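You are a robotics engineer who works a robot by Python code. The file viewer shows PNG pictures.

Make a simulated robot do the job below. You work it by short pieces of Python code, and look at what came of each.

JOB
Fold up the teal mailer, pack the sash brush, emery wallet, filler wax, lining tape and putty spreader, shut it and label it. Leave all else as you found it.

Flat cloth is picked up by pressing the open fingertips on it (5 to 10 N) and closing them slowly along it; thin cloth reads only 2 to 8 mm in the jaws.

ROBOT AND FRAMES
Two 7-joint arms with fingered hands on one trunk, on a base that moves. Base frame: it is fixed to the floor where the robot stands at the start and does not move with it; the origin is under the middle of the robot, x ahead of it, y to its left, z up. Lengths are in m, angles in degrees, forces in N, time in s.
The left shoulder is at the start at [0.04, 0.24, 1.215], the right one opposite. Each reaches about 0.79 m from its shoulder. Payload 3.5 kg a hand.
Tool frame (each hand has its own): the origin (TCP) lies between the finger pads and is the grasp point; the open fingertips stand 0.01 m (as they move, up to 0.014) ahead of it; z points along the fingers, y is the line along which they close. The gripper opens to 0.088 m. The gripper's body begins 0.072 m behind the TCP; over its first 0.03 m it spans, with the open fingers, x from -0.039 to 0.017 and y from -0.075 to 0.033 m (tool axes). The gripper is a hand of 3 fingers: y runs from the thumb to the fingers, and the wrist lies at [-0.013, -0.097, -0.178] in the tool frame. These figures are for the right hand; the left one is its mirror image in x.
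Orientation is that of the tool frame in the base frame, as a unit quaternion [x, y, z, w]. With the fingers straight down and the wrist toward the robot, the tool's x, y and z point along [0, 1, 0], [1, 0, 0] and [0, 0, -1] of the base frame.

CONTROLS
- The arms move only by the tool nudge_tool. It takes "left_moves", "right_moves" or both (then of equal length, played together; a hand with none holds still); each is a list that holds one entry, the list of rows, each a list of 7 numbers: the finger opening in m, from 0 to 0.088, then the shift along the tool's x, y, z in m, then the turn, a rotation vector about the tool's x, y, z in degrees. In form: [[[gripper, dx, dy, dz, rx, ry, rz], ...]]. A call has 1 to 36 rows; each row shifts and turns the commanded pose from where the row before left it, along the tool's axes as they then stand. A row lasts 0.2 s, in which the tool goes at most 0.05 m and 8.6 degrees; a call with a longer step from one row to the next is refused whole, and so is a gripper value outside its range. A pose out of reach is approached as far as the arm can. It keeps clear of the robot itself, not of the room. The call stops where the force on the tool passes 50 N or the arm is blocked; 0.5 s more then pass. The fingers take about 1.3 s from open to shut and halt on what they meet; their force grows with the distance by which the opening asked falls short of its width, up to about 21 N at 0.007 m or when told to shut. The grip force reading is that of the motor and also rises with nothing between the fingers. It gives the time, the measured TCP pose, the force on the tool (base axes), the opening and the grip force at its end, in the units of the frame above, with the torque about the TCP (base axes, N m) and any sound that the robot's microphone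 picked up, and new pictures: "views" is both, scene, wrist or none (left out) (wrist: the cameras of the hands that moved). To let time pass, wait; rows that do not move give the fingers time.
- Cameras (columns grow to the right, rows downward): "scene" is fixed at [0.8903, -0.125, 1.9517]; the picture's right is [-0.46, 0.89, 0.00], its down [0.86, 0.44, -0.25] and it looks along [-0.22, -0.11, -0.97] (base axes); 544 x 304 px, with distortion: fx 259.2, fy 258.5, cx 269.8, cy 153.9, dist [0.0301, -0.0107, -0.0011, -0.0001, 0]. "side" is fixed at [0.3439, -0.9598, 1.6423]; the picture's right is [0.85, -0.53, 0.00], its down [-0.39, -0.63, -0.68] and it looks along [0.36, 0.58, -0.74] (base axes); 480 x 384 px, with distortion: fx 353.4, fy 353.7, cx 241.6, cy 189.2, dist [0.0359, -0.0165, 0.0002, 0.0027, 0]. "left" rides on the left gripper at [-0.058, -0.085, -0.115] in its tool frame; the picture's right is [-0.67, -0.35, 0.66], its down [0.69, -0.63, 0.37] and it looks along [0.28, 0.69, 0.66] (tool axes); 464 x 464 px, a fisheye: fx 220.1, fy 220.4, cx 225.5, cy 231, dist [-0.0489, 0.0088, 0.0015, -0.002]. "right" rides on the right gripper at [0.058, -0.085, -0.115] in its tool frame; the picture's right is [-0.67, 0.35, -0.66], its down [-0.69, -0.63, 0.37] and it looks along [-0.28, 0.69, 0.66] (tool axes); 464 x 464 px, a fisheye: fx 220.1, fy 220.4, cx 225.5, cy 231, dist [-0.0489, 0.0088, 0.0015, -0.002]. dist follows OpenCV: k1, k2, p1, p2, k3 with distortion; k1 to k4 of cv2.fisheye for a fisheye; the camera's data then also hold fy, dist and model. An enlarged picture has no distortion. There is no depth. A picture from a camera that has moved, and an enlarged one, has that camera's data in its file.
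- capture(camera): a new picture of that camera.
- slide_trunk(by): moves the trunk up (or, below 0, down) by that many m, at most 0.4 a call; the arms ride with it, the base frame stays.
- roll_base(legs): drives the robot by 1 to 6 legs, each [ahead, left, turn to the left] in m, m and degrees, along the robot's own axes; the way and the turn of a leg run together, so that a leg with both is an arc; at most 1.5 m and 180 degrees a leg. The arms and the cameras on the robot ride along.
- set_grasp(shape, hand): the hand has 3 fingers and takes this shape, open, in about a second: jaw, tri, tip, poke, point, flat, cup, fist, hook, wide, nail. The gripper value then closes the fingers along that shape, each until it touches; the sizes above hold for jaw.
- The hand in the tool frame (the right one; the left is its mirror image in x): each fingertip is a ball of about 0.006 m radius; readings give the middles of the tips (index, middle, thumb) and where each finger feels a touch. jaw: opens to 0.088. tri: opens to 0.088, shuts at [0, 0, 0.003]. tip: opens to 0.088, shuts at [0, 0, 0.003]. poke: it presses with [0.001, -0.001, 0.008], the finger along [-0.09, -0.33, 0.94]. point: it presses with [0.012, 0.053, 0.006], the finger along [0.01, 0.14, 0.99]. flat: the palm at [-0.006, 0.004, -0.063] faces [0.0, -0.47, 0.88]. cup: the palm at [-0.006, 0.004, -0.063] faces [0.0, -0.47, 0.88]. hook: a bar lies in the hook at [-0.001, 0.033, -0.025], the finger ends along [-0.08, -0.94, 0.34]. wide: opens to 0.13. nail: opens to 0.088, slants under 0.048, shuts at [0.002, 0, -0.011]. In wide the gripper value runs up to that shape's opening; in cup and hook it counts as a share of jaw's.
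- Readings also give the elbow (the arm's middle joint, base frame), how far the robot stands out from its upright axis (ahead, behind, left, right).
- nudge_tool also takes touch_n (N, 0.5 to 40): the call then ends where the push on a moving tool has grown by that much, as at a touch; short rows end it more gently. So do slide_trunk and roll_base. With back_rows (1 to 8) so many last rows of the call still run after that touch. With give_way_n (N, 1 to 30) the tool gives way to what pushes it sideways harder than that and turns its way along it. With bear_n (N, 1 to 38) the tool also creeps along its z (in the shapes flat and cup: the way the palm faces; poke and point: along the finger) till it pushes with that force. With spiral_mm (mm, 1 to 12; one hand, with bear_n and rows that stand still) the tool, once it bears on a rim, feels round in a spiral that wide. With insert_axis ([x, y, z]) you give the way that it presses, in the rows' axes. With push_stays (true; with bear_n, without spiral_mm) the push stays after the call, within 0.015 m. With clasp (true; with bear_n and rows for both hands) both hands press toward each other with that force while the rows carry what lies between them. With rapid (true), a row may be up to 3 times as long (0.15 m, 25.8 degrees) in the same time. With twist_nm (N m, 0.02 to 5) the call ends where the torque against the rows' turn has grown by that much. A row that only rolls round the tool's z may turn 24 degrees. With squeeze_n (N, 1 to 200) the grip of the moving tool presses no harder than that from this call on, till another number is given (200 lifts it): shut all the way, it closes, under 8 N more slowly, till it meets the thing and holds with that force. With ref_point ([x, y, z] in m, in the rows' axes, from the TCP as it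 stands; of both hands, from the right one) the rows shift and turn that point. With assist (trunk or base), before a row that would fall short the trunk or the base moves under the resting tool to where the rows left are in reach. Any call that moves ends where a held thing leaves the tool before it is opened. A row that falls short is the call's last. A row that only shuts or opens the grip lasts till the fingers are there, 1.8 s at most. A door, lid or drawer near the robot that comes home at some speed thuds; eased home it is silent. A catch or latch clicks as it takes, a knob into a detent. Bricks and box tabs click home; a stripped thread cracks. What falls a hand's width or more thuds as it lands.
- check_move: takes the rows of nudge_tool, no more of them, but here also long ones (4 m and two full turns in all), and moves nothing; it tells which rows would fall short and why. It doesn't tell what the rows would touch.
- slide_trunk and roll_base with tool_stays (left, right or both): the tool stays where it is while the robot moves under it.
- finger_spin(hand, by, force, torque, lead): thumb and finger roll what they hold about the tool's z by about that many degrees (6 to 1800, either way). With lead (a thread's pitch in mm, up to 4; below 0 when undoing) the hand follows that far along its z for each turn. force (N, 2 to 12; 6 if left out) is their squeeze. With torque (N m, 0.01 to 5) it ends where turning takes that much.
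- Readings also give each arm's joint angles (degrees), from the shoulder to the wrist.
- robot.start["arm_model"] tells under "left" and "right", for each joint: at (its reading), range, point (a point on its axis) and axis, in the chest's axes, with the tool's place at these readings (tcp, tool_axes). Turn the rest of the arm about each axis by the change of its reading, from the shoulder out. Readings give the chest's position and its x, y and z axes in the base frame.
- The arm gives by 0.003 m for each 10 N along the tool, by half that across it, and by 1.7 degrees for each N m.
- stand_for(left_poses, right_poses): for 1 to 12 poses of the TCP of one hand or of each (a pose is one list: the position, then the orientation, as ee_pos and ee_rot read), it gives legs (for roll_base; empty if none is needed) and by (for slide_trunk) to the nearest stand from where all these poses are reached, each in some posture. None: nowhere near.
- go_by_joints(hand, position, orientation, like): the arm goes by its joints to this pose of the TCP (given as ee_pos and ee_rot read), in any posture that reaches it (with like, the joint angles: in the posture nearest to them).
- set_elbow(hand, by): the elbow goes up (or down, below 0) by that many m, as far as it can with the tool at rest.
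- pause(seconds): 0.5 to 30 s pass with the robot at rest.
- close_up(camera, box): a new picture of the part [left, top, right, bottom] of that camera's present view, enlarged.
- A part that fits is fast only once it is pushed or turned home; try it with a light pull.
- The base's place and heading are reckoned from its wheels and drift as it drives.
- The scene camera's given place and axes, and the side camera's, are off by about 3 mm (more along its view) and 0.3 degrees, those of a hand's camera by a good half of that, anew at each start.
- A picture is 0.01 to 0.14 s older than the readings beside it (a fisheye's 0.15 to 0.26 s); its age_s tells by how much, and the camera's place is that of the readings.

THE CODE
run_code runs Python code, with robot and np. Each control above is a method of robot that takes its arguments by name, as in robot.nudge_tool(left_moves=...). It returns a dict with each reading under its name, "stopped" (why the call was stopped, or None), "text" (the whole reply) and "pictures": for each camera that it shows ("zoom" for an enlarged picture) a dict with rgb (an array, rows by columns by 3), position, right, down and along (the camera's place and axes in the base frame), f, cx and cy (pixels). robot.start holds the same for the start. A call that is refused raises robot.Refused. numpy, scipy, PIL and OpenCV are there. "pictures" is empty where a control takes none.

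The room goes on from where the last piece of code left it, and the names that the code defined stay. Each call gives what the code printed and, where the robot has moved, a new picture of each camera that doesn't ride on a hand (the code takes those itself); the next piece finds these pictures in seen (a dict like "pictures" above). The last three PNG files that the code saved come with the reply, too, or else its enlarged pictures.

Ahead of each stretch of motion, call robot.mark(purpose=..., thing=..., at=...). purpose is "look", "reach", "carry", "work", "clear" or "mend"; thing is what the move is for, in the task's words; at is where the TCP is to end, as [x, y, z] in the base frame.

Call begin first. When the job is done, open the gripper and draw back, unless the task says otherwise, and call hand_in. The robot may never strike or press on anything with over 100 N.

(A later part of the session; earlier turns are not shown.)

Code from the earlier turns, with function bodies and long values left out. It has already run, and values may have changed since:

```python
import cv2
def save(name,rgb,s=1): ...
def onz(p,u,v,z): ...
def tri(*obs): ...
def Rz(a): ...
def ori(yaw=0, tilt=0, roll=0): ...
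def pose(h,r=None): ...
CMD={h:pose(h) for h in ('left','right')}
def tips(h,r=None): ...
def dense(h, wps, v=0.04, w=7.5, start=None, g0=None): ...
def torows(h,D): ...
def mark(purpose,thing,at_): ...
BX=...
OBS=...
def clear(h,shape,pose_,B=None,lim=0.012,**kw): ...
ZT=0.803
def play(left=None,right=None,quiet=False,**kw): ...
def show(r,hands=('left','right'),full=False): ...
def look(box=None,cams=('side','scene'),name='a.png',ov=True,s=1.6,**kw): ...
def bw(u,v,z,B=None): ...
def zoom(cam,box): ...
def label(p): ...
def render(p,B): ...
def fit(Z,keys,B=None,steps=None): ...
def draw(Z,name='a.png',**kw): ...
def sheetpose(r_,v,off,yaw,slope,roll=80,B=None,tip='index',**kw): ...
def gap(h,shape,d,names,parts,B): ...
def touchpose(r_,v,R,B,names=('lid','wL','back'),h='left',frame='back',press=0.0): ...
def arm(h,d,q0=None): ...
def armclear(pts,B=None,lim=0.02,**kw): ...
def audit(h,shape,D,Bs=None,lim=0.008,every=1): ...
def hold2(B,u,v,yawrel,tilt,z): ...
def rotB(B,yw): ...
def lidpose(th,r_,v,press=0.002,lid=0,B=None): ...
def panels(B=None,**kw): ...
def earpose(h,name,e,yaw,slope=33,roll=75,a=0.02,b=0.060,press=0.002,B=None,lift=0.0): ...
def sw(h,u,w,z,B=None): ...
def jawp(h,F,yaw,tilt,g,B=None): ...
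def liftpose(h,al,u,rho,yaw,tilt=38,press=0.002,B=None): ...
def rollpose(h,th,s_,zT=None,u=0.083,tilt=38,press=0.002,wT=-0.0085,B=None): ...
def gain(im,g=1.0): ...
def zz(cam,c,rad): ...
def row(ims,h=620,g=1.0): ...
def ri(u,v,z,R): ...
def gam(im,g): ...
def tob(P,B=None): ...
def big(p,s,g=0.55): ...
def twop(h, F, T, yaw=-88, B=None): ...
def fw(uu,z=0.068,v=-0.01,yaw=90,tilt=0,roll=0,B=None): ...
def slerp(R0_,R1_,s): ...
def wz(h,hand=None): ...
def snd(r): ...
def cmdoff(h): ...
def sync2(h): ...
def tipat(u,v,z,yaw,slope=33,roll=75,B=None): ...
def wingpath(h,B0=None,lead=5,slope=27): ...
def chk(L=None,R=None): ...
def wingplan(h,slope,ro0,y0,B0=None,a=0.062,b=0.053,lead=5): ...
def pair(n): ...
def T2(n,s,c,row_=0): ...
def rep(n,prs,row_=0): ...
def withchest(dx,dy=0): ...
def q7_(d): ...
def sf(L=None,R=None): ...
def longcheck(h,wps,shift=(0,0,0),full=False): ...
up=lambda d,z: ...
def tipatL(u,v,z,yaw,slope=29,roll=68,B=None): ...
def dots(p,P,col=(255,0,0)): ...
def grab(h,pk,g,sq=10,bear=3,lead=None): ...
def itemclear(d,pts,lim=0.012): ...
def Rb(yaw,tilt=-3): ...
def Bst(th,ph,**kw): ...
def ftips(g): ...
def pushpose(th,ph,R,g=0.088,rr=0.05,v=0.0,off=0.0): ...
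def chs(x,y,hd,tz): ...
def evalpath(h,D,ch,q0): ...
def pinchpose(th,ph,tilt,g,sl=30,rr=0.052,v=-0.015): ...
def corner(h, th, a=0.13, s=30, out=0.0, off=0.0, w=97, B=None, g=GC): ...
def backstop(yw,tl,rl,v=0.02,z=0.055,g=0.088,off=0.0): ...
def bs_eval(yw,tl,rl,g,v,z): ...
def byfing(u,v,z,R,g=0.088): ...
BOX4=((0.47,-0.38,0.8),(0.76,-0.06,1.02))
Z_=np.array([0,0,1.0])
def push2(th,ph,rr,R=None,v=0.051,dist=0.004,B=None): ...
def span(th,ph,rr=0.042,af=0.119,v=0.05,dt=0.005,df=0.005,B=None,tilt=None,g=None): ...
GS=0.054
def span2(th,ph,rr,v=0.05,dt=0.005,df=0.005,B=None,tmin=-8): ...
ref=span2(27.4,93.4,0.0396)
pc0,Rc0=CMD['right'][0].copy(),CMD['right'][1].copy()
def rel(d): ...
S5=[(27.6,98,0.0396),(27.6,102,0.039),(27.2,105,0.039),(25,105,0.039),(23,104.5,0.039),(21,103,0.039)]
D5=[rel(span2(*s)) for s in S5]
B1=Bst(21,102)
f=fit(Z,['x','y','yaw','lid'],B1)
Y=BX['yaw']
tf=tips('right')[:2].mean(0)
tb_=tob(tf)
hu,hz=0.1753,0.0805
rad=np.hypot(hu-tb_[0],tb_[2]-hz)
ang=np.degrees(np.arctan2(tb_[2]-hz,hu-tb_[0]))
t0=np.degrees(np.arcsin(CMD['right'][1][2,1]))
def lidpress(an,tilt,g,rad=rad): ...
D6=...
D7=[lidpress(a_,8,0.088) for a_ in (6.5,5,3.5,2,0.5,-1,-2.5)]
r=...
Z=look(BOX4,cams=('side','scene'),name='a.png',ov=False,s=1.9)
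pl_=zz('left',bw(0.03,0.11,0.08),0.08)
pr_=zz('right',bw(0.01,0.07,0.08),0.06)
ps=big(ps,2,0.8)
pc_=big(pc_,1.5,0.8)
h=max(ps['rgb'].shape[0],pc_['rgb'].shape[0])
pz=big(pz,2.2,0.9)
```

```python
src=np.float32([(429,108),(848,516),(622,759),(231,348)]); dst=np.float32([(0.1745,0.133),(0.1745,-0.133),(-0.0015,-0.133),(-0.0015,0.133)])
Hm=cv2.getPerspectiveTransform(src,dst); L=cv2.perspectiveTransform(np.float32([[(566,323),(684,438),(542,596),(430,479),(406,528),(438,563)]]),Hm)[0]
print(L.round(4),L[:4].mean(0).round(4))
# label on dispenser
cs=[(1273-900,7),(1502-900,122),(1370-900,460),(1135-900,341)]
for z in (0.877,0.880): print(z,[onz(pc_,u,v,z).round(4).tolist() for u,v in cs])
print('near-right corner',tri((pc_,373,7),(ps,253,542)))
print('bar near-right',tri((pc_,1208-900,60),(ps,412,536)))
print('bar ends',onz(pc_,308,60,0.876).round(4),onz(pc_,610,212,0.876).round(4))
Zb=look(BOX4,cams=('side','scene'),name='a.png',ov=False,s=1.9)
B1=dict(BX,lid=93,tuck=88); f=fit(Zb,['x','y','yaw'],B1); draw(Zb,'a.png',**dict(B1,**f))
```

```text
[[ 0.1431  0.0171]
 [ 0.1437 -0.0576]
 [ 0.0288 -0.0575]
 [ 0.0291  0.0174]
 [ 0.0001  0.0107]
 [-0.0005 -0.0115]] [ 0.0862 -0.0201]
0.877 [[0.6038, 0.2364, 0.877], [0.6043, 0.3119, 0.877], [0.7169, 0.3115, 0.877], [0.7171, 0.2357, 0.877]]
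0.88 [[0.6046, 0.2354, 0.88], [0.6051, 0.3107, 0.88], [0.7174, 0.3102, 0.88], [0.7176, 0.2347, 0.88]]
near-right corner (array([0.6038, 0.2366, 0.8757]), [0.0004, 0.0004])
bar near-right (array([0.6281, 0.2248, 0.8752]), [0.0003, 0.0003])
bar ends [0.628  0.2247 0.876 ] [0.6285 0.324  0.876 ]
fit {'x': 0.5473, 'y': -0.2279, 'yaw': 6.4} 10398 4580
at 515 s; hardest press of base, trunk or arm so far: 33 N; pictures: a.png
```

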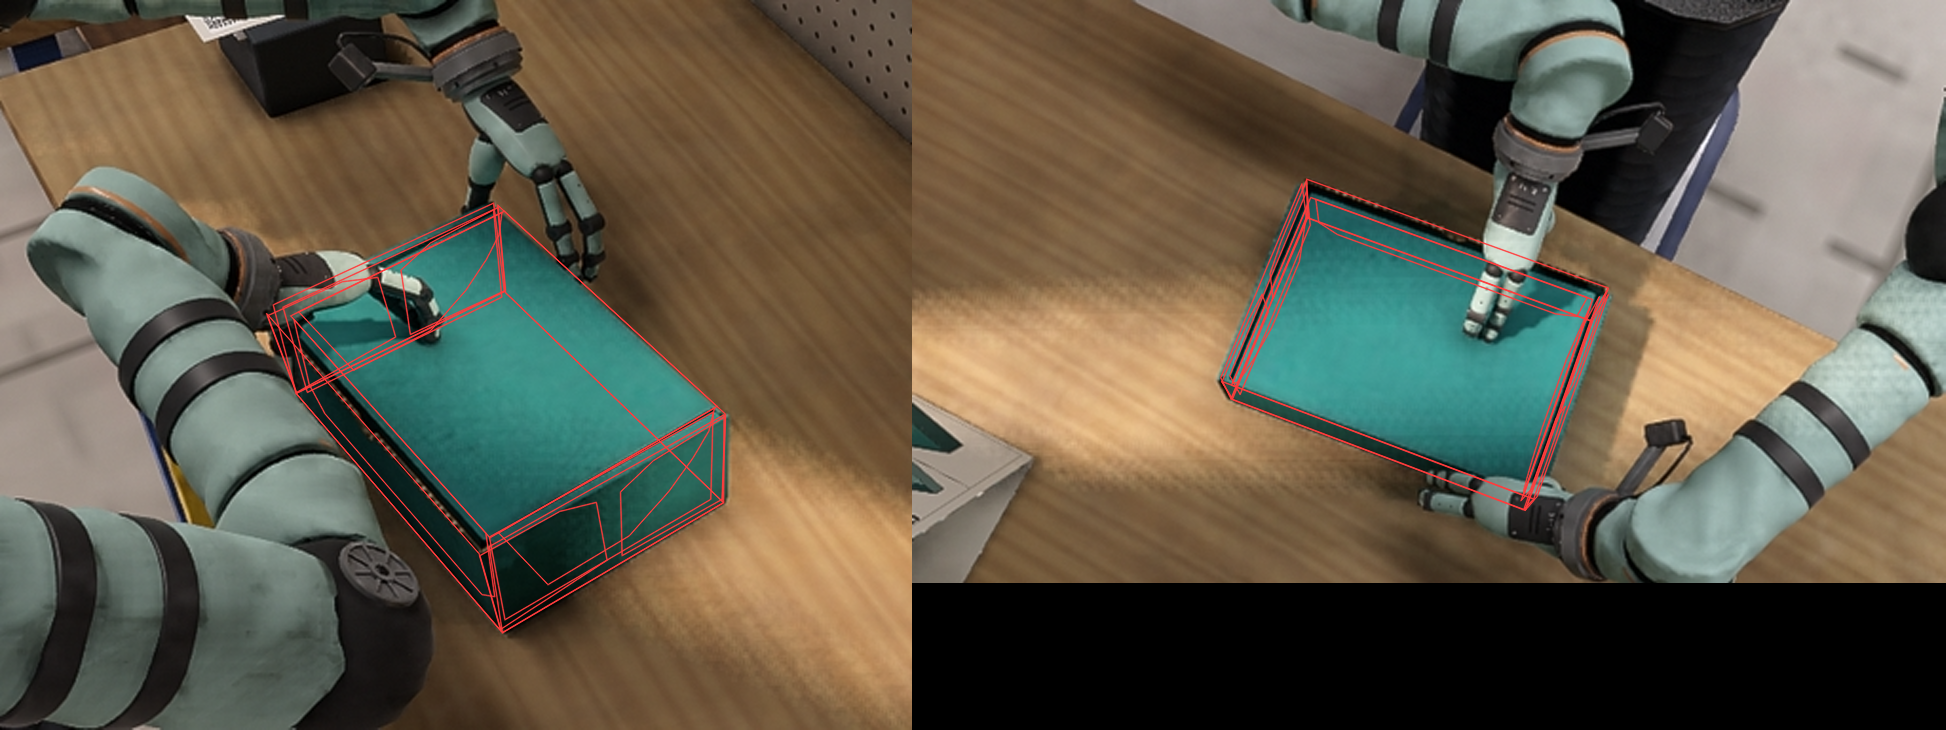

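```python
BX.update(f); BX.update(lid=92.5,tuck=88); Y=BX['yaw']
OBS['disp']=((0.628,0.214,ZT),(0.746,0.334,0.8765)); print(OBS)
def pinchL(P,yaw,tilt,sl,g): 
    R=ori(yaw,tilt,-sl); return (np.array(P)-R@np.array([0,0,0.003]),R,g)
PK=np.array([0.615,0.274,0.877]); PLc=bw(0.040,-0.020,0.094)
for sl in (0,15,30,40):
    a=pinchL(PK,0,62,sl,0.03); b=pinchL(PLc,Y,60,sl,0.003)
    mid=(np.array([0.62,0.1,0.97]),ori(-30,40,-sl/2),0.05)
    q,e,pts=arm('left',a); q2,e2,pts2=arm('left',b,q)
    print(sl,q.round(0),round(e,3),clear('left','jaw',a,lim=0.012),armclear(pts),'|',q2.round(0),round(e2,3),clear('left','jaw',b,lim=0.012),armclear(pts2),pts2[3].round(2),pts2[5].round(2))
    rr=robot.check_move(left_moves=[torows('left',[(CMD['left'][0]+np.array([0,0.05,0.08]),CMD['left'][1],0.05),mid,a,(np.array([0.6,0.05,0.95]),a[1],0.0),b])],
                        right_moves=[torows('right',[(bw(0.06,-0.05,0.14),ori(40,8),0.05)]+[(bw(0.1,-0.13,0.14),ori(70,8),0.05)]*4)])
    print('   ',rr['text'].split('\n')[0][:330])
```

```text
{'table': ((0.451, -0.862, 0.7685), (1.07, 0.39, 0.8035)), 'disp': ((0.628, 0.214, 0.803), (0.746, 0.334, 0.8765)), 'peg': ((1.068, -1, 0.8), (1.2, 1, 2)), 'label': ((0.602, 0.236, 0.872), (0.717, 0.314, 0.879)), 'spreader': ((0.7, -0.815, 0.803), (0.8, -0.715, 0.82)), 'card': ((0.85, -0.9, 0.803), (1.07, -0.455, 1.05))}
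0 [  4.  10.  44.  80. 128. -53. -90.] 0.0 ['index-LABEL 11', 'middle-LABEL 11', 'thumb-LABEL 5'] [] | [-10. -18. -37.  89.  43.  45. -91.] 0.0 ['thumb-front 7', 'thumb-lid 3', 'thumb-tuck 7'] [] [ 0.15 -0.09  0.94] [ 0.38 -0.25  0.9 ]
    every row is in reach
15 [  5.  21.  39.  67. 141. -67. -81.] 0.0 ['index-LABEL 12', 'middle-DISP 12', 'middle-LABEL 9', 'thumb-LABEL 5'] [] | [ -7.  -8. -38.  95.  54.  33. -79.] 0.0 ['thumb-front 7', 'thumb-lid 3', 'thumb-tuck 7'] [] [ 0.15 -0.04  0.92] [ 0.39 -0.21  0.9 ]
    left hand would fall short: row 5 (row 5: the arm would meet the robot's body; short by 0.132 m and 3.0 degrees; another posture of the arm reaches the last pose; with assist the robot looks for a place from which the rows are in reach)
30 [ 11.  32.  30.  47. 159. -86. -75.] 0.0 ['middle-DISP 11', 'middle-LABEL 8', 'thumb-LABEL 5'] ['arm-TABLE 10'] | [ -16.  -21.  -19.   97.  136.  -20. -135.] 0.0 ['thumb-front 5', 'thumb-lid 3', 'thumb-tuck 6'] [] [ 0.13 -0.1   0.94] [ 0.4  -0.16  0.89]
    left hand would fall short: row 5 (row 5: the arm would meet the robot's body; short by 0.062 m and 1.0 degrees; another posture of the arm reaches the last pose; with assist the robot looks for a place from which the rows are in reach)
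40 [  26.   39.   35.   17.  162. -112.  -66.] 0.0 ['wrist-TABLE 5', 'middle-DISP 10', 'middle-LABEL 8', 'thumb-LABEL 5'] ['arm-TABLE 0'] | [ -13.  -21.  -13.   95.  120.  -31. -107.] 0.0 ['thumb-front 2', 'thumb-lid 3', 'thumb-tuck 5'] [] [ 0.14 -0.1   0.94] [ 0.41 -0.14  0.88]
    left hand would fall short: row 5 (row 5: the arm would meet the robot's body; short by 0.036 m and 1.0 degrees; another posture of the arm reaches the last pose; with assist the robot looks for a place from which the rows are in reach)
at 515 s; hardest press of base, trunk or arm so far: 33 N; pictures: scene, side
```

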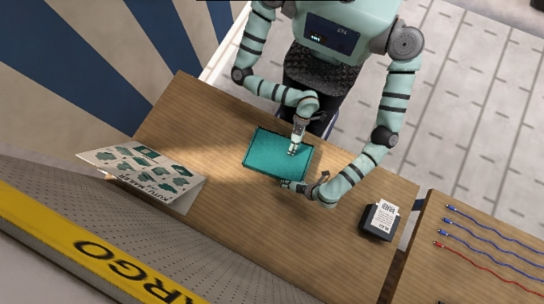

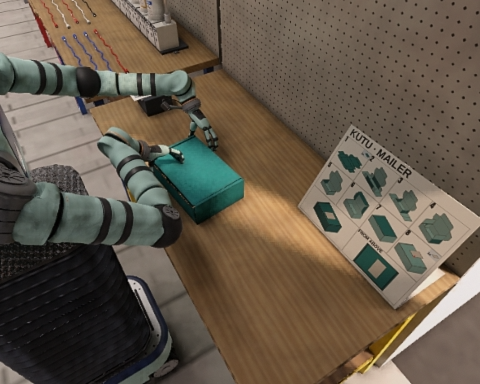

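```python
p0,Rr0=CMD['right']
mark('clear','lid of the mailer',p0+np.array([0,0,0.02]))
r=play(right=dense('right',[(p0+np.array([0,0,0.005]),None,None),(p0+np.array([0,0,0.02]),None,None,2)]))
def lidview(name='b.png'):
    pl_=zz('left',bw(0.03,0.11,0.08),0.08); pr_=zz('right',bw(0.01,0.07,0.08),0.06); ps_=zz('side',bw(0.02,-0.11,0.07),0.05)
    ims=[big(p,1.3,0.7)['rgb'] for p in (pl_,pr_,ps_)]; h=max(i.shape[0] for i in ims)
    save(name,np.hstack([np.pad(i,((0,h-i.shape[0]),(0,0),(0,0))) for i in ims]))
lidview()
```

```text
t 515.9 stopped: None
  right [ 0.5597 -0.1734  0.9031] err [0.0009 0.0005 0.0014] 0.2 F [-0.4, 0.6, -0.1] T [-0.05, -0.01, 0.01] gap 0.0867 gf 0.1 q [  52   16  -70  110   47 -121  123]
  + hardest press of base, trunk or arm so far : 33 N
at 516 s; hardest press of base, trunk or arm so far: 33 N; pictures: scene, side, b.png
```

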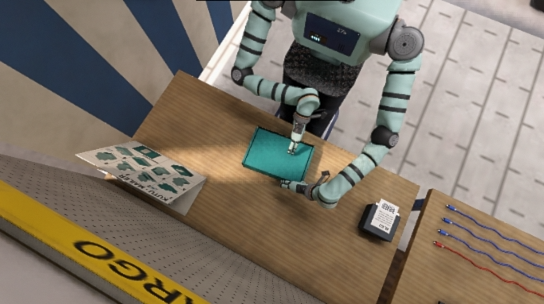

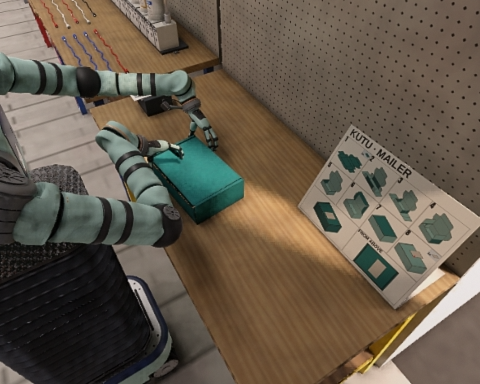

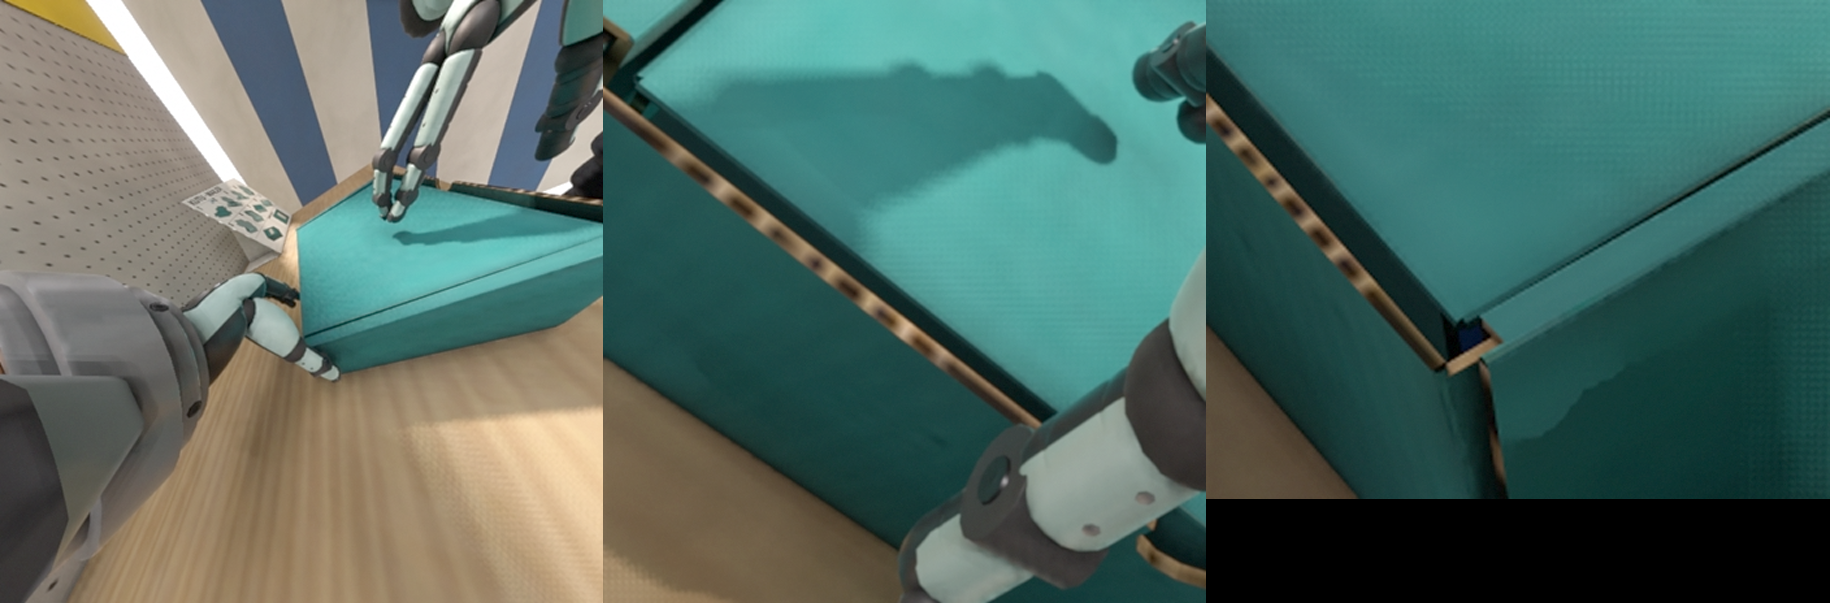

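```python
U_=Rz(Y)@np.array([1,0,0]); V_=Rz(Y)@np.array([0,1,0])
pl,Rl=CMD['left']; RK=ori(0,64)
PRE=pinchL(PK+np.array([-0.035,0,0.0]),0,64,0,0.036)
DL=dense('left',[(pl+U_*0.006+V_*0.008+Z_*0.03,slerp(Rl,RK,0.03),0.08),(pl+V_*0.04+Z_*0.065-U_*0.015,slerp(Rl,RK,0.15),0.06),(np.array([0.62,0.10,0.925]),slerp(Rl,RK,0.6),0.036),(np.array([0.575,0.22,0.895]),slerp(Rl,RK,0.92),0.036),PRE],v=0.04)
RW=ori(Y+62,8); WT=(bw(0.115,-0.115,0.135),RW,0.0)
DR=dense('right',[(bw(0.04,0.0,0.135),ori(Y+25,8),0.05),WT],v=0.025,w=5)
audit('left','jaw',DL,lim=0.012); audit('right','jaw',DR,lim=0.012,every=3)
print(chk(DL,DR))
a=pinchL(PK,0,64,0,0.0); b=pinchL(PLc,Y,60,0,0.0)
T_=[PRE,a,(a[0]+np.array([-0.03,0,0.05]),a[1],0),(np.array([0.59,0.05,0.96]),a[1],0),(b[0]+Z_*0.05,b[1],0),b,(b[0]-U_*0.035+Z_*0.008,b[1],0.01),(b[0]-U_*0.04+Z_*0.04+V_*0.1,b[1],0.01)]
rr=robot.check_move(left_moves=[torows('left',DL[::2]+T_)],right_moves=[torows('right',(DR[::2]+[WT]*30)[:len(DL[::2])+4]+[(bw(0.12,-0.02,0.088),RW,0.0)]*4)]); print(rr['text'].split('\n')[0][:400])
```

```text
0 ['thumb-sL 12'] [] [ 54  33 -40  59 116 -75 -27] 0.0 elb [0.44 0.13 1.07]
1 [] [] [ 48  40 -38  73 112 -69 -21] 0.0 elb [0.42 0.16 1.07]
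2 [] [] [ 43  45 -36  84 107 -63 -17] 0.0 elb [0.39 0.19 1.07]
3 [] [] [ 35  49 -31  92 102 -56 -17] 0.0 elb [0.36 0.22 1.06]
4 [] [] [ 27  52 -26  98  97 -48 -18] 0.0 elb [0.32 0.24 1.05]
5 [] [] [ 18  54 -20 102  94 -41 -21] 0.0 elb [0.28 0.25 1.04]
6 [] [] [ 10  54 -15 105  92 -34 -25] 0.0 elb [0.24 0.25 1.04]
7 [] [] [  2  52  -9 107  92 -28 -32] 0.0 elb [0.21 0.25 1.03]
8 [] [] [ -5  48  -2 108  96 -25 -42] 0.0 elb [0.18 0.24 1.01]
9 [] [] [-10  39   6 106 105 -27 -57] 0.0 elb [0.15 0.21 0.98]
10 [] [] [-12  29  14 104 114 -31 -70] 0.0 elb [0.13 0.17 0.96]
11 [] [] [-12  20  22 100 122 -37 -81] 0.0 elb [0.13 0.13 0.94]
12 [] [] [-10  13  30  96 130 -43 -89] 0.0 elb [0.13 0.1  0.93]
13 [] [] [ -7  12  34  90 135 -47 -93] 0.0 elb [0.15 0.1  0.93]
14 [] [] [ -4  12  39  83 140 -51 -97] 0.0 elb [0.17 0.1  0.93]
0 [] [] [  54   20  -70  112   47 -114  118] 0.0 elb [ 0.44 -0.5   1.04]
3 [] [] [ 58  32 -70 117  47 -95 100] 0.0 elb [ 0.46 -0.55  1.08]
6 [] [] [ 60  43 -69 118  50 -73  78] 0.0 elb [ 0.45 -0.6   1.11]
9 [] [] [ 64  52 -72 110  62 -48  45] 0.0 elb [ 0.44 -0.63  1.15]
12 [] [] [ 64  55 -70  97  98 -40  -4] 0.0 elb [ 0.44 -0.64  1.16]
13 [] [] [ 63  54 -66  92 109 -46 -18] 0.0 elb [ 0.44 -0.64  1.15]
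every row is in reach
every row is in reach
at 516 s; hardest press of base, trunk or arm so far: 33 N; pictures: scene, side
```

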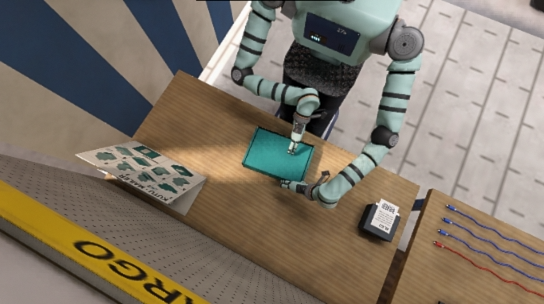

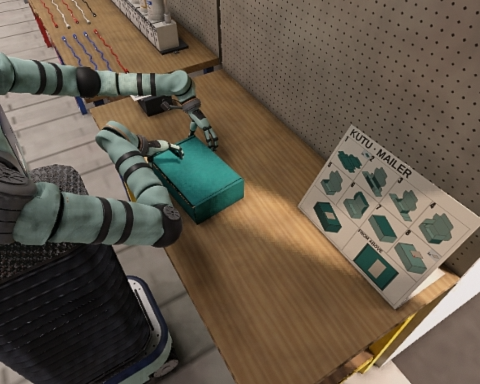

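```python
mark('reach','label',pinchL(PK,0,64,0,0)[0])
r=play(left=DL,right=DR)
pl_=big(zz('left',(0.625,0.274,0.877),0.06),1.9,0.8); ps=big(zz('side',(0.62,0.274,0.877),0.06),1.5,0.8); pc_=big(zz('scene',(0.64,0.274,0.877),0.07),1.3,0.8)
LC=np.array([(0.6038,0.2364,0.877),(0.6043,0.3119,0.877),(0.7169,0.3115,0.877),(0.7171,0.2357,0.877)])
save('a.png',dots(pl_,LC))
ims=[dots(p,np.vstack([LC,tips('left')])) for p in (ps,pc_)]; h=max(i.shape[0] for i in ims); save('b.png',np.hstack([np.pad(i,((0,h-i.shape[0]),(0,0),(0,0))) for i in ims])); print(tips('left').round(4))
```

```text
t 520.0 stopped: None
  left [0.5773 0.2765 0.88  ] err [-0.      0.0025  0.0017] 0.4 F [0.5, -0.3, 0.0] T [-0.03, 0.01, -0.03] gap 0.0359 gf 0.1 q [ -4  13  38  83 141 -50 -97]
  right [ 0.6759 -0.3281  0.9417] err [0.0015 0.0013 0.0022] 0.3 F [0.3, 1.3, -0.6] T [0.04, 0.0, -0.01] gap 0.0 gf 20.1 q [ 68  55 -74  92 113 -40 -20]
  + hardest press of base, trunk or arm so far : 33 N
[[0.5906 0.2713 0.9005]
 [0.5908 0.2857 0.9002]
 [0.5681 0.2766 0.8579]]
at 520 s; hardest press of base, trunk or arm so far: 33 N; pictures: scene, side, a.png, b.png
```

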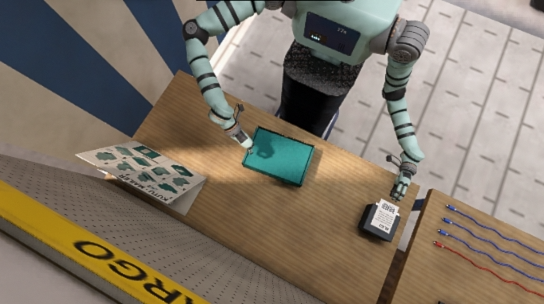

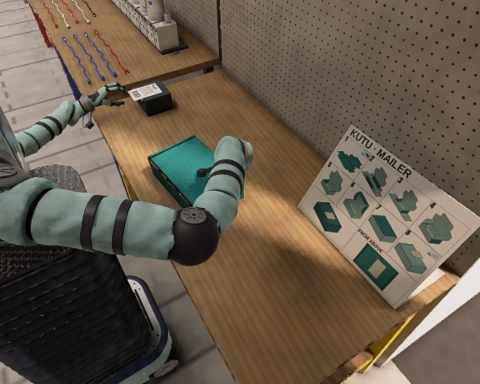

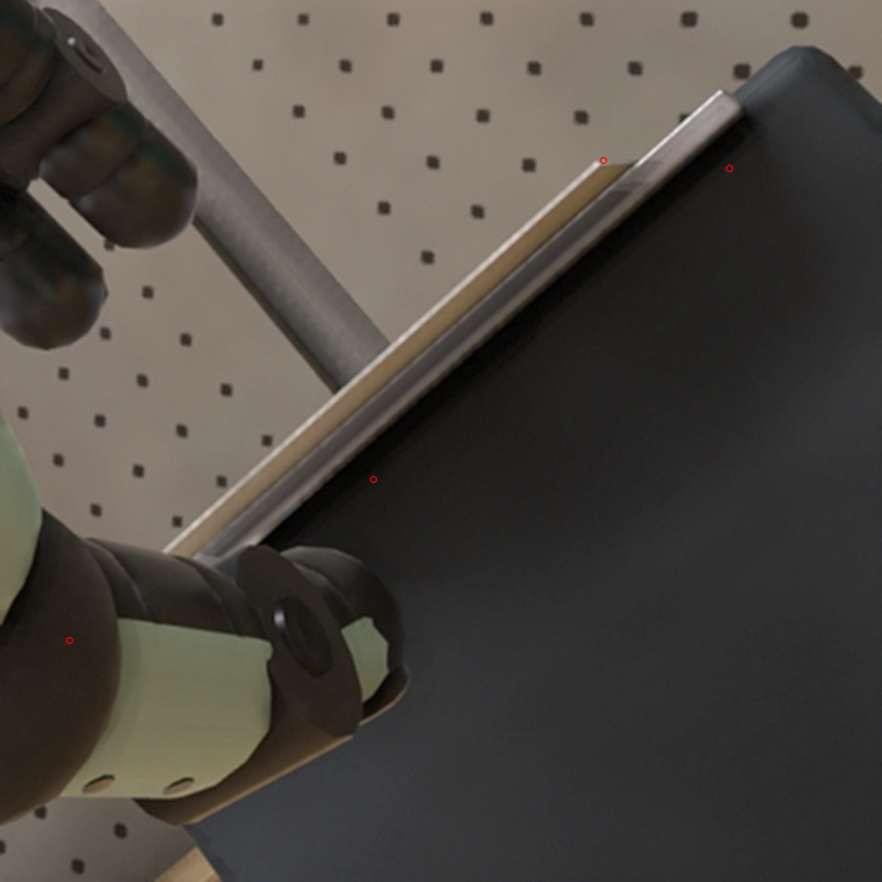

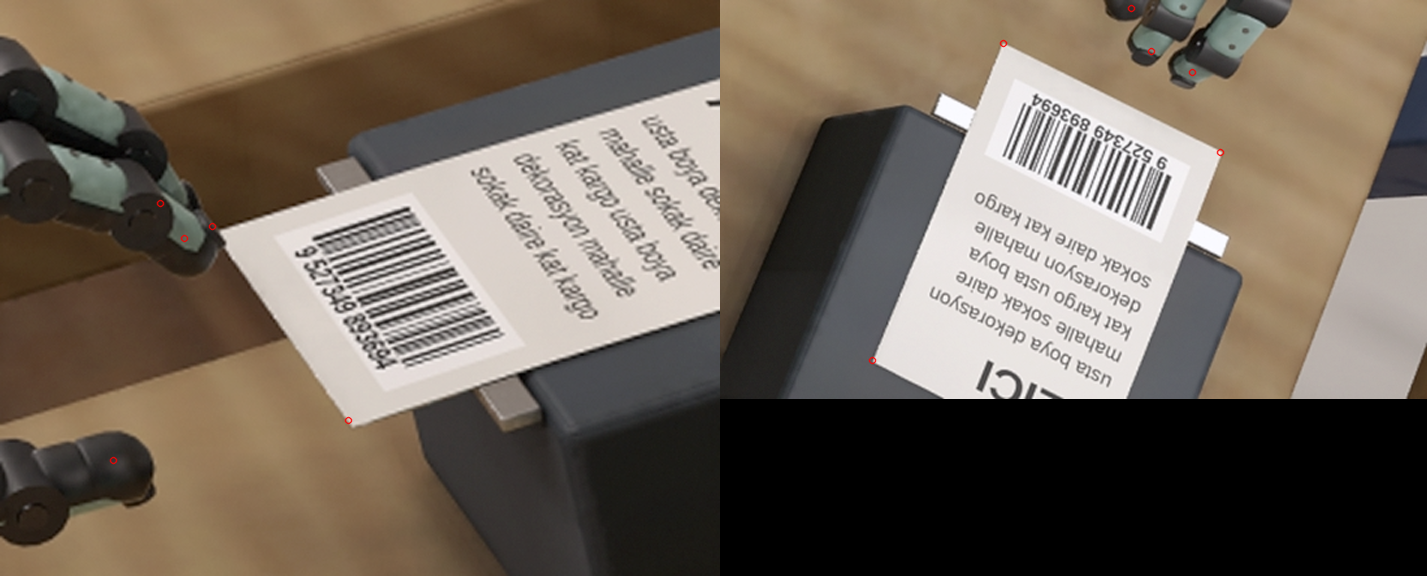

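```python
sync2('left'); print(CMD['left'][0]-pose('left')[0])
e_=pose('left')[0]-CMD['left'][0]
PK=np.array([0.6165,0.274,0.8767])-e_*0.7
A=pinchL(PK,0,68,0,0.03); print(clear('left','jaw',A,lim=0.015),armclear(arm('left',A)[2]))
D=dense('left',[(A[0]+np.array([-0.008,0,0]),A[1],0.03,2),(A[0],A[1],0.024)])+[(A[0],A[1],0.0)]
ok=chk(D,None); print(ok)
if ok.startswith('every'):
    mark('reach','label',A[0])
    r=play(left=D,squeeze_n=7); print(tips('left').round(4))
    pl_=big(zz('left',(0.625,0.274,0.877),0.06),1.3,0.8); ps=big(zz('side',(0.645,0.274,0.877),0.07),1.3,0.8); pc_=big(zz('scene',(0.64,0.274,0.877),0.07),1.2,0.8)
    ims=[dots(p,LC) for p in (pl_,ps,pc_)]; h=max(i.shape[0] for i in ims); save('b.png',np.hstack([np.pad(i,((0,h-i.shape[0]),(0,0),(0,0))) for i in ims]))
```

```text
[-0.0009 -0.0022 -0.0009]
['wrist-TABLE 14', 'cam-TABLE 12', 'index-DISP 14', 'index-LABEL 11', 'middle-DISP 14', 'middle-LABEL 11', 'thumb-LABEL 7'] ['arm-TABLE 14']
every row is in reach
t 522.7 stopped: None
  left [0.6143 0.2737 0.8775] err [0.0012 0.0013 0.0003] 0.6 F [-0.1, -0.1, 1.6] T [0.02, -0.08, 0.03] gap 0.0 gf 7.3 q [   4   12   40   74  143  -55 -102]
  + left_touch : [[-0.0046, -0.0005, 0.0039], [0.0098, -0.0001, 0.0057], [0.0, -0.0055, -0.0039]]
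  + hardest press of base, trunk or arm so far : 33 N
[[0.6199 0.269  0.879 ]
 [0.6201 0.2829 0.8794]
 [0.6148 0.2732 0.8687]]
at 523 s; hardest press of base, trunk or arm so far: 33 N; pictures: scene, side, b.png
```

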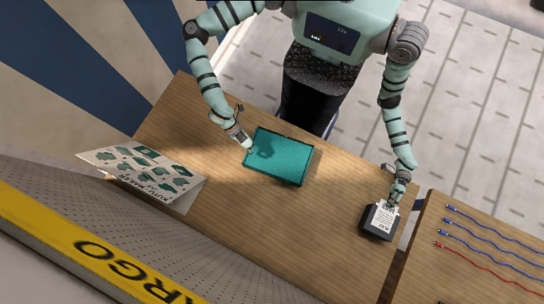

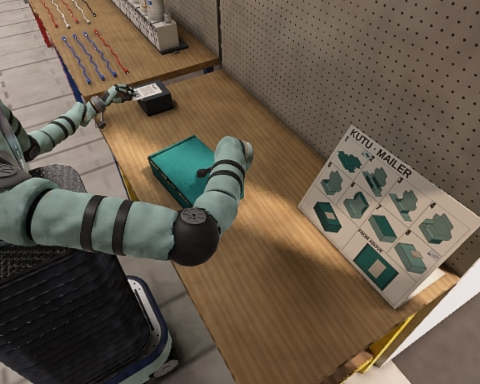

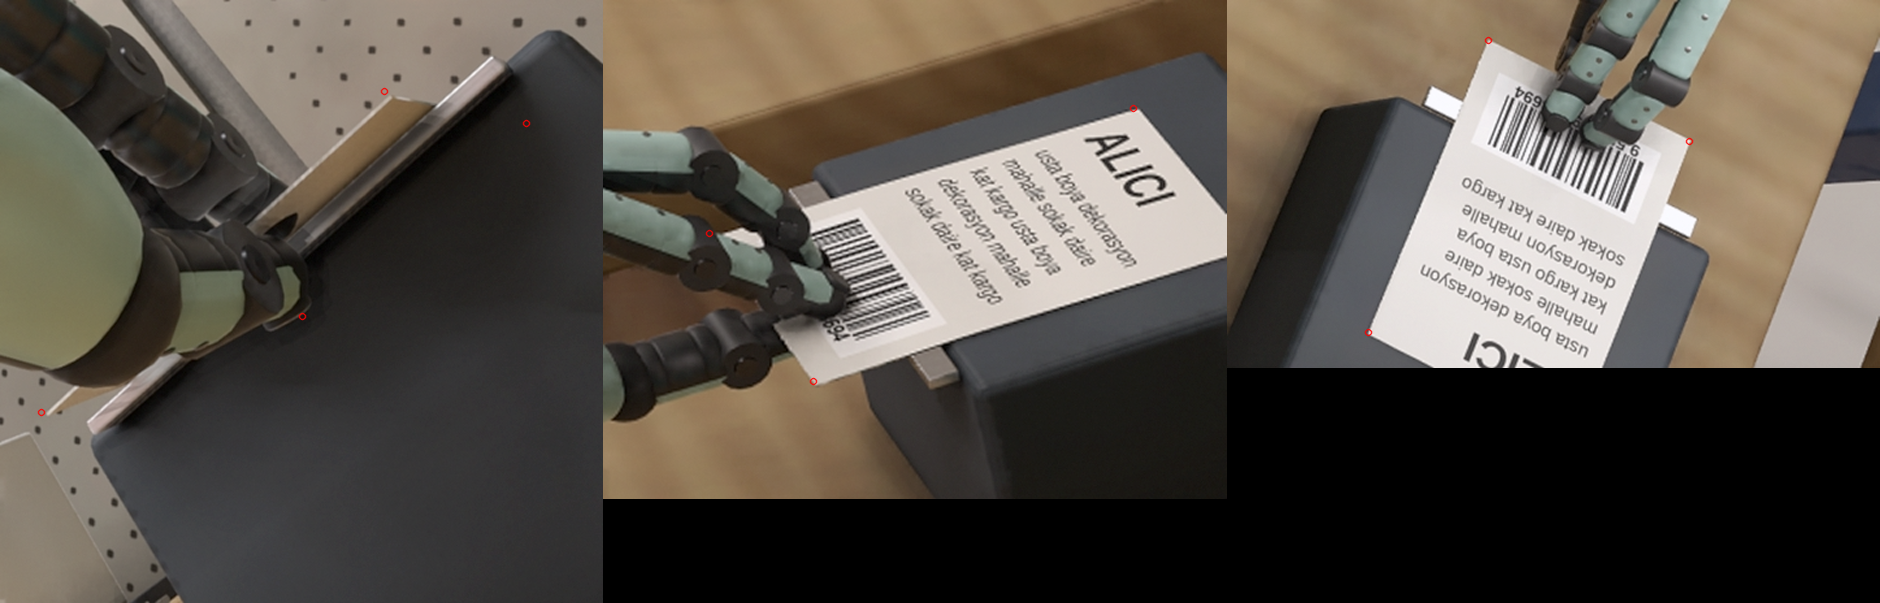

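```python
mark('carry','label',PLc)
p0,Rk=CMD['left']
D=dense('left',[(p0+np.array([-0.004,0,0.003]),None,0.0),(p0+np.array([-0.022,0,0.02]),None,0.0)],v=0.006)
r=play(left=D,touch_n=7); print(snd(r)); print(tips('left').round(4))
def labview(c_,name='b.png',rad=0.075,pts=None):
    P_=[big(zz('left',c_,rad),1.3,0.8),big(zz('side',c_,rad),1.3,0.8),big(zz('scene',c_,rad+0.01),1.2,0.8)]
    ims=[p['rgb'] if pts is None else dots(p,pts) for p in P_]; h=max(i.shape[0] for i in ims); save(name,np.hstack([np.pad(i,((0,h-i.shape[0]),(0,0),(0,0))) for i in ims])); return P_
P_=labview((0.645,0.274,0.885),pts=LC)
```

```text
t 524.7 stopped: stopped in row 3 (left hand): the force on the tool changed by as much as was asked; the commanded pose now lies on the row's line, as far along as the tool got
  left [0.6102 0.2734 0.8801] err [ 0.0191  0.001  -0.0171] 0.6 F [-0.7, -0.8, 0.8] T [-0.04, -0.05, 0.03] gap 0.0 gf 6.9 q [   2   13   39   76  144  -53 -102]
  + left_touch : [[-0.0054, -0.0014, 0.0046], [0.0089, -0.0015, 0.0042], [-0.0002, -0.0034, -0.0005]]
  + hardest press of base, trunk or arm so far : 33 N
[]
[[0.6129 0.2679 0.8804]
 [0.6134 0.2818 0.8821]
 [0.6094 0.273  0.8727]]
at 525 s; hardest press of base, trunk or arm so far: 33 N; pictures: scene, side, b.png
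```

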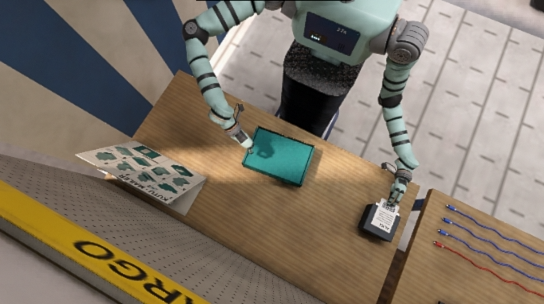

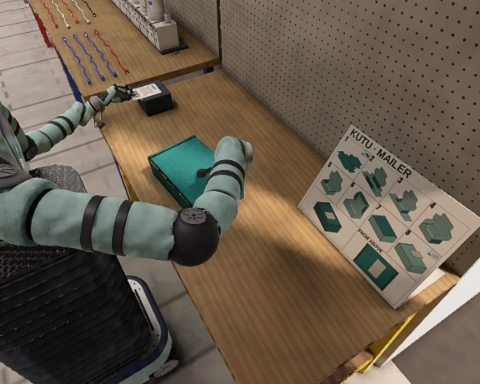

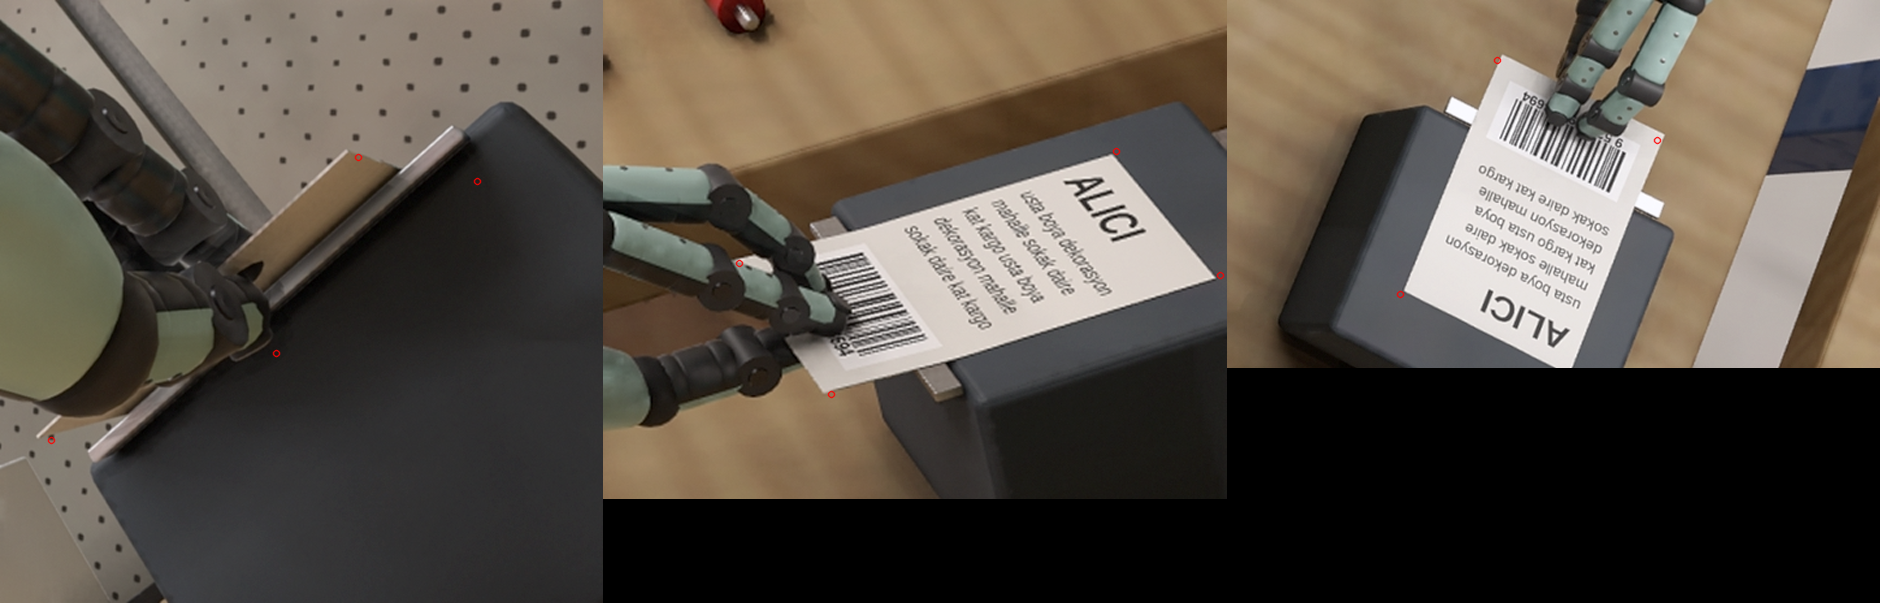

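```python
sync2('left'); p0,Rk=CMD['left']
D=dense('left',[(p0+np.array([-0.006,0,0.018]),ori(0,71),0.0,2),(p0+np.array([-0.014,-0.01,0.055]),ori(0,75),0.0,2),(np.array([0.595,0.19,0.955]),ori(1,75),0.0)],v=0.03)
print([clear('left','jaw',(d[0],d[1],0.0),lim=0.01) for d in D[:3]])
ok=chk(D,None); print(ok)
if ok.startswith('every'):
    r=play(left=D); print(snd(r))
    P_=labview(pose('left')[0]+np.array([0.045,0,-0.01]))
```

```text
[['index-LABEL 8', 'middle-LABEL 8', 'thumb-LABEL -3'], ['thumb-LABEL 6'], []]
every row is in reach
t 527.0 stopped: None
  left [0.5957 0.1892 0.9572] err [ 0.0007 -0.0008  0.0022] 0.4 F [0.1, -0.5, 0.3] T [-0.02, 0.0, -0.02] gap 0.0 gf 7.0 q [  -5    0   34  102  137  -42 -102]
  + left_touch : [[-0.0062, -0.0019, 0.0033], [0.0098, -0.0011, 0.0029], [0.0004, -0.002, 0.0021]]
  + hardest press of base, trunk or arm so far : 33 N
[]
at 528 s; hardest press of base, trunk or arm so far: 33 N; pictures: scene, side, b.png
```

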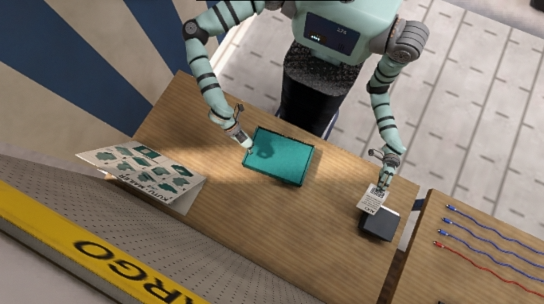

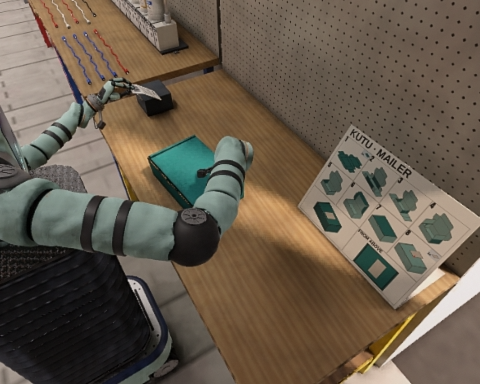

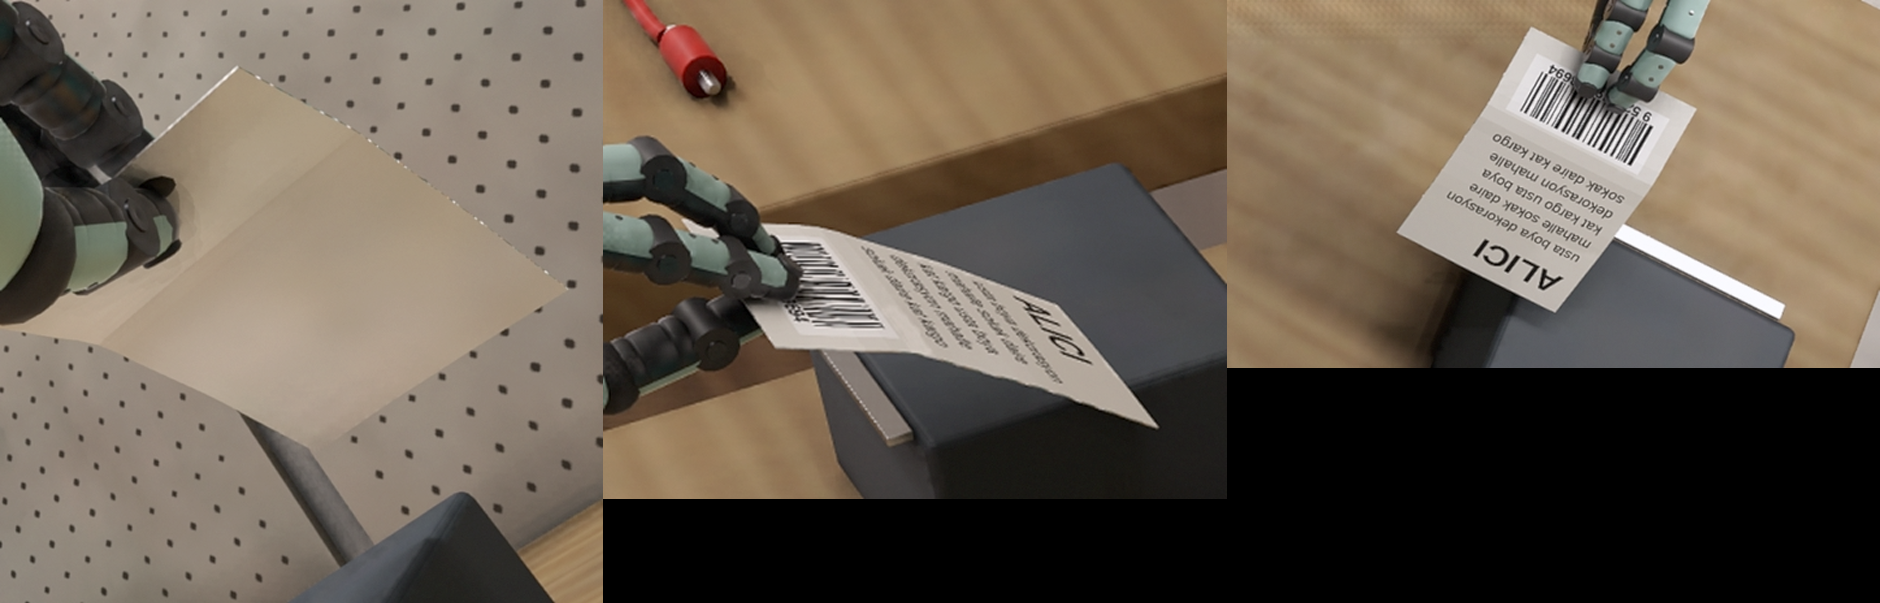

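```python
a_,b_,c_=P_
obs={'nr':[(a_,238,66),(b_,172,347),(c_,304,27)],'br':[(a_,358,133),(b_,312,352),(c_,259,105)],'fr':[(a_,567,289),(b_,555,428),(c_,170,232)],
     'fl':[(a_,318,452),(b_,455,304),(c_,330,312)],'nl':[(b_,80,220),(c_,469,108)],'bl':[(a_,98,346),(c_,425,185)]}
LP={}
for k,o in obs.items():
    X,res=tri(*o); LP[k]=X; print(k,X.round(4),res)
pm,Rm=pose('left'); print(pm)
for a,b in (('nr','br'),('br','fr'),('nl','bl'),('bl','fl'),('fr','fl'),('nr','nl')):
    d=LP[b]-LP[a]; print(a,b,round(np.linalg.norm(d),4),'yaw',round(np.degrees(np.arctan2(d[1],d[0])),1),'slope',round(np.degrees(np.arcsin(d[2]/np.linalg.norm(d))),1))
```

```text
nr [0.5883 0.1538 0.9565] [0.0005, 0.0005, 0.0004]
br [0.6243 0.1522 0.9442] [0.0005, 0.0005, 0.0003]
fr [0.6842 0.1493 0.9022] [0.0003, 0.0009, 0.0011]
fl [0.6844 0.2226 0.9042] [0.0012, 0.0021, 0.0023]
nl [0.5885 0.2283 0.9565] [0.0005, 0.0005]
bl [0.6248 0.2263 0.9466] [0.0009, 0.0009]
[0.5957 0.1892 0.9572]
nr br 0.0381 yaw -2.6 slope -18.8
br fr 0.0732 yaw -2.8 slope -35.0
nl bl 0.0377 yaw -3.1 slope -15.2
bl fl 0.0732 yaw -3.6 slope -35.4
fr fl 0.0733 yaw 89.8 slope 1.6
nr nl 0.0745 yaw 89.8 slope -0.1
at 528 s; hardest press of base, trunk or arm so far: 33 N; pictures: none, as the robot has not moved
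```

```python
Zb=look(BOX4,cams=('scene','right'),name='a.png',ov=True,s=1.5)
sync2('left')
FE=Rm.T@((LP['fr']+LP['fl'])/2-pm); NE=Rm.T@((LP['nr']+LP['nl'])/2-pm); print(FE,NE)
ZL=0.0815
Rh=ori(Y+1.3,75)
HV=(bw(0.143,-0.020,ZL+0.012)-Rh@FE,Rh,0.0)
D=dense('left',[(np.array([0.6,0.0,0.968]),ori(4,75),0.0),(HV[0]+np.array([0,0.04,0.014]),Rh,0.0),(HV[0],Rh,0.0,2)],v=0.04)
print(tob(HV[0])); audit('left','jaw',D,lim=0.012,every=3)
Rf=ori(Y+1.3,62); EP=(bw(0.041,-0.019,ZL+0.016),Rf,0.0)
print(chk(D+dense('left',[EP],start=HV[:2],v=0.015),None))
```

```text
[-0.0052 -0.0287  0.0997] [ 0.002  -0.0026 -0.0068]
[ 0.0541 -0.0168  0.147 ]
0 [] [] [  -6   -5   30  106  134  -40 -105] 0.0 elb [0.16 0.   0.91]
3 [] [] [ -11  -21   17  113  127  -35 -118] 0.0 elb [ 0.14 -0.08  0.93]
6 [] [] [ -17  -21   -8  110  161  -25 -170] 0.0 elb [ 0.12 -0.1   0.94]
9 [] [] [ -15  -21  -19  103  157  -24 -170] 0.006 elb [ 0.13 -0.1   0.94]
11 [] [] [ -13  -21  -20   97  159  -28 -170] 0.008 elb [ 0.14 -0.1   0.94]
left hand would fall short: row 5, 6, 7, 8, 9, 10, 11, 12 (row 5: the arm would meet the robot's body; short by 0.008 m and 0.0 degrees; another postu
at 531 s; hardest press of base, trunk or arm so far: 33 N; pictures: scene, side, a.png
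```

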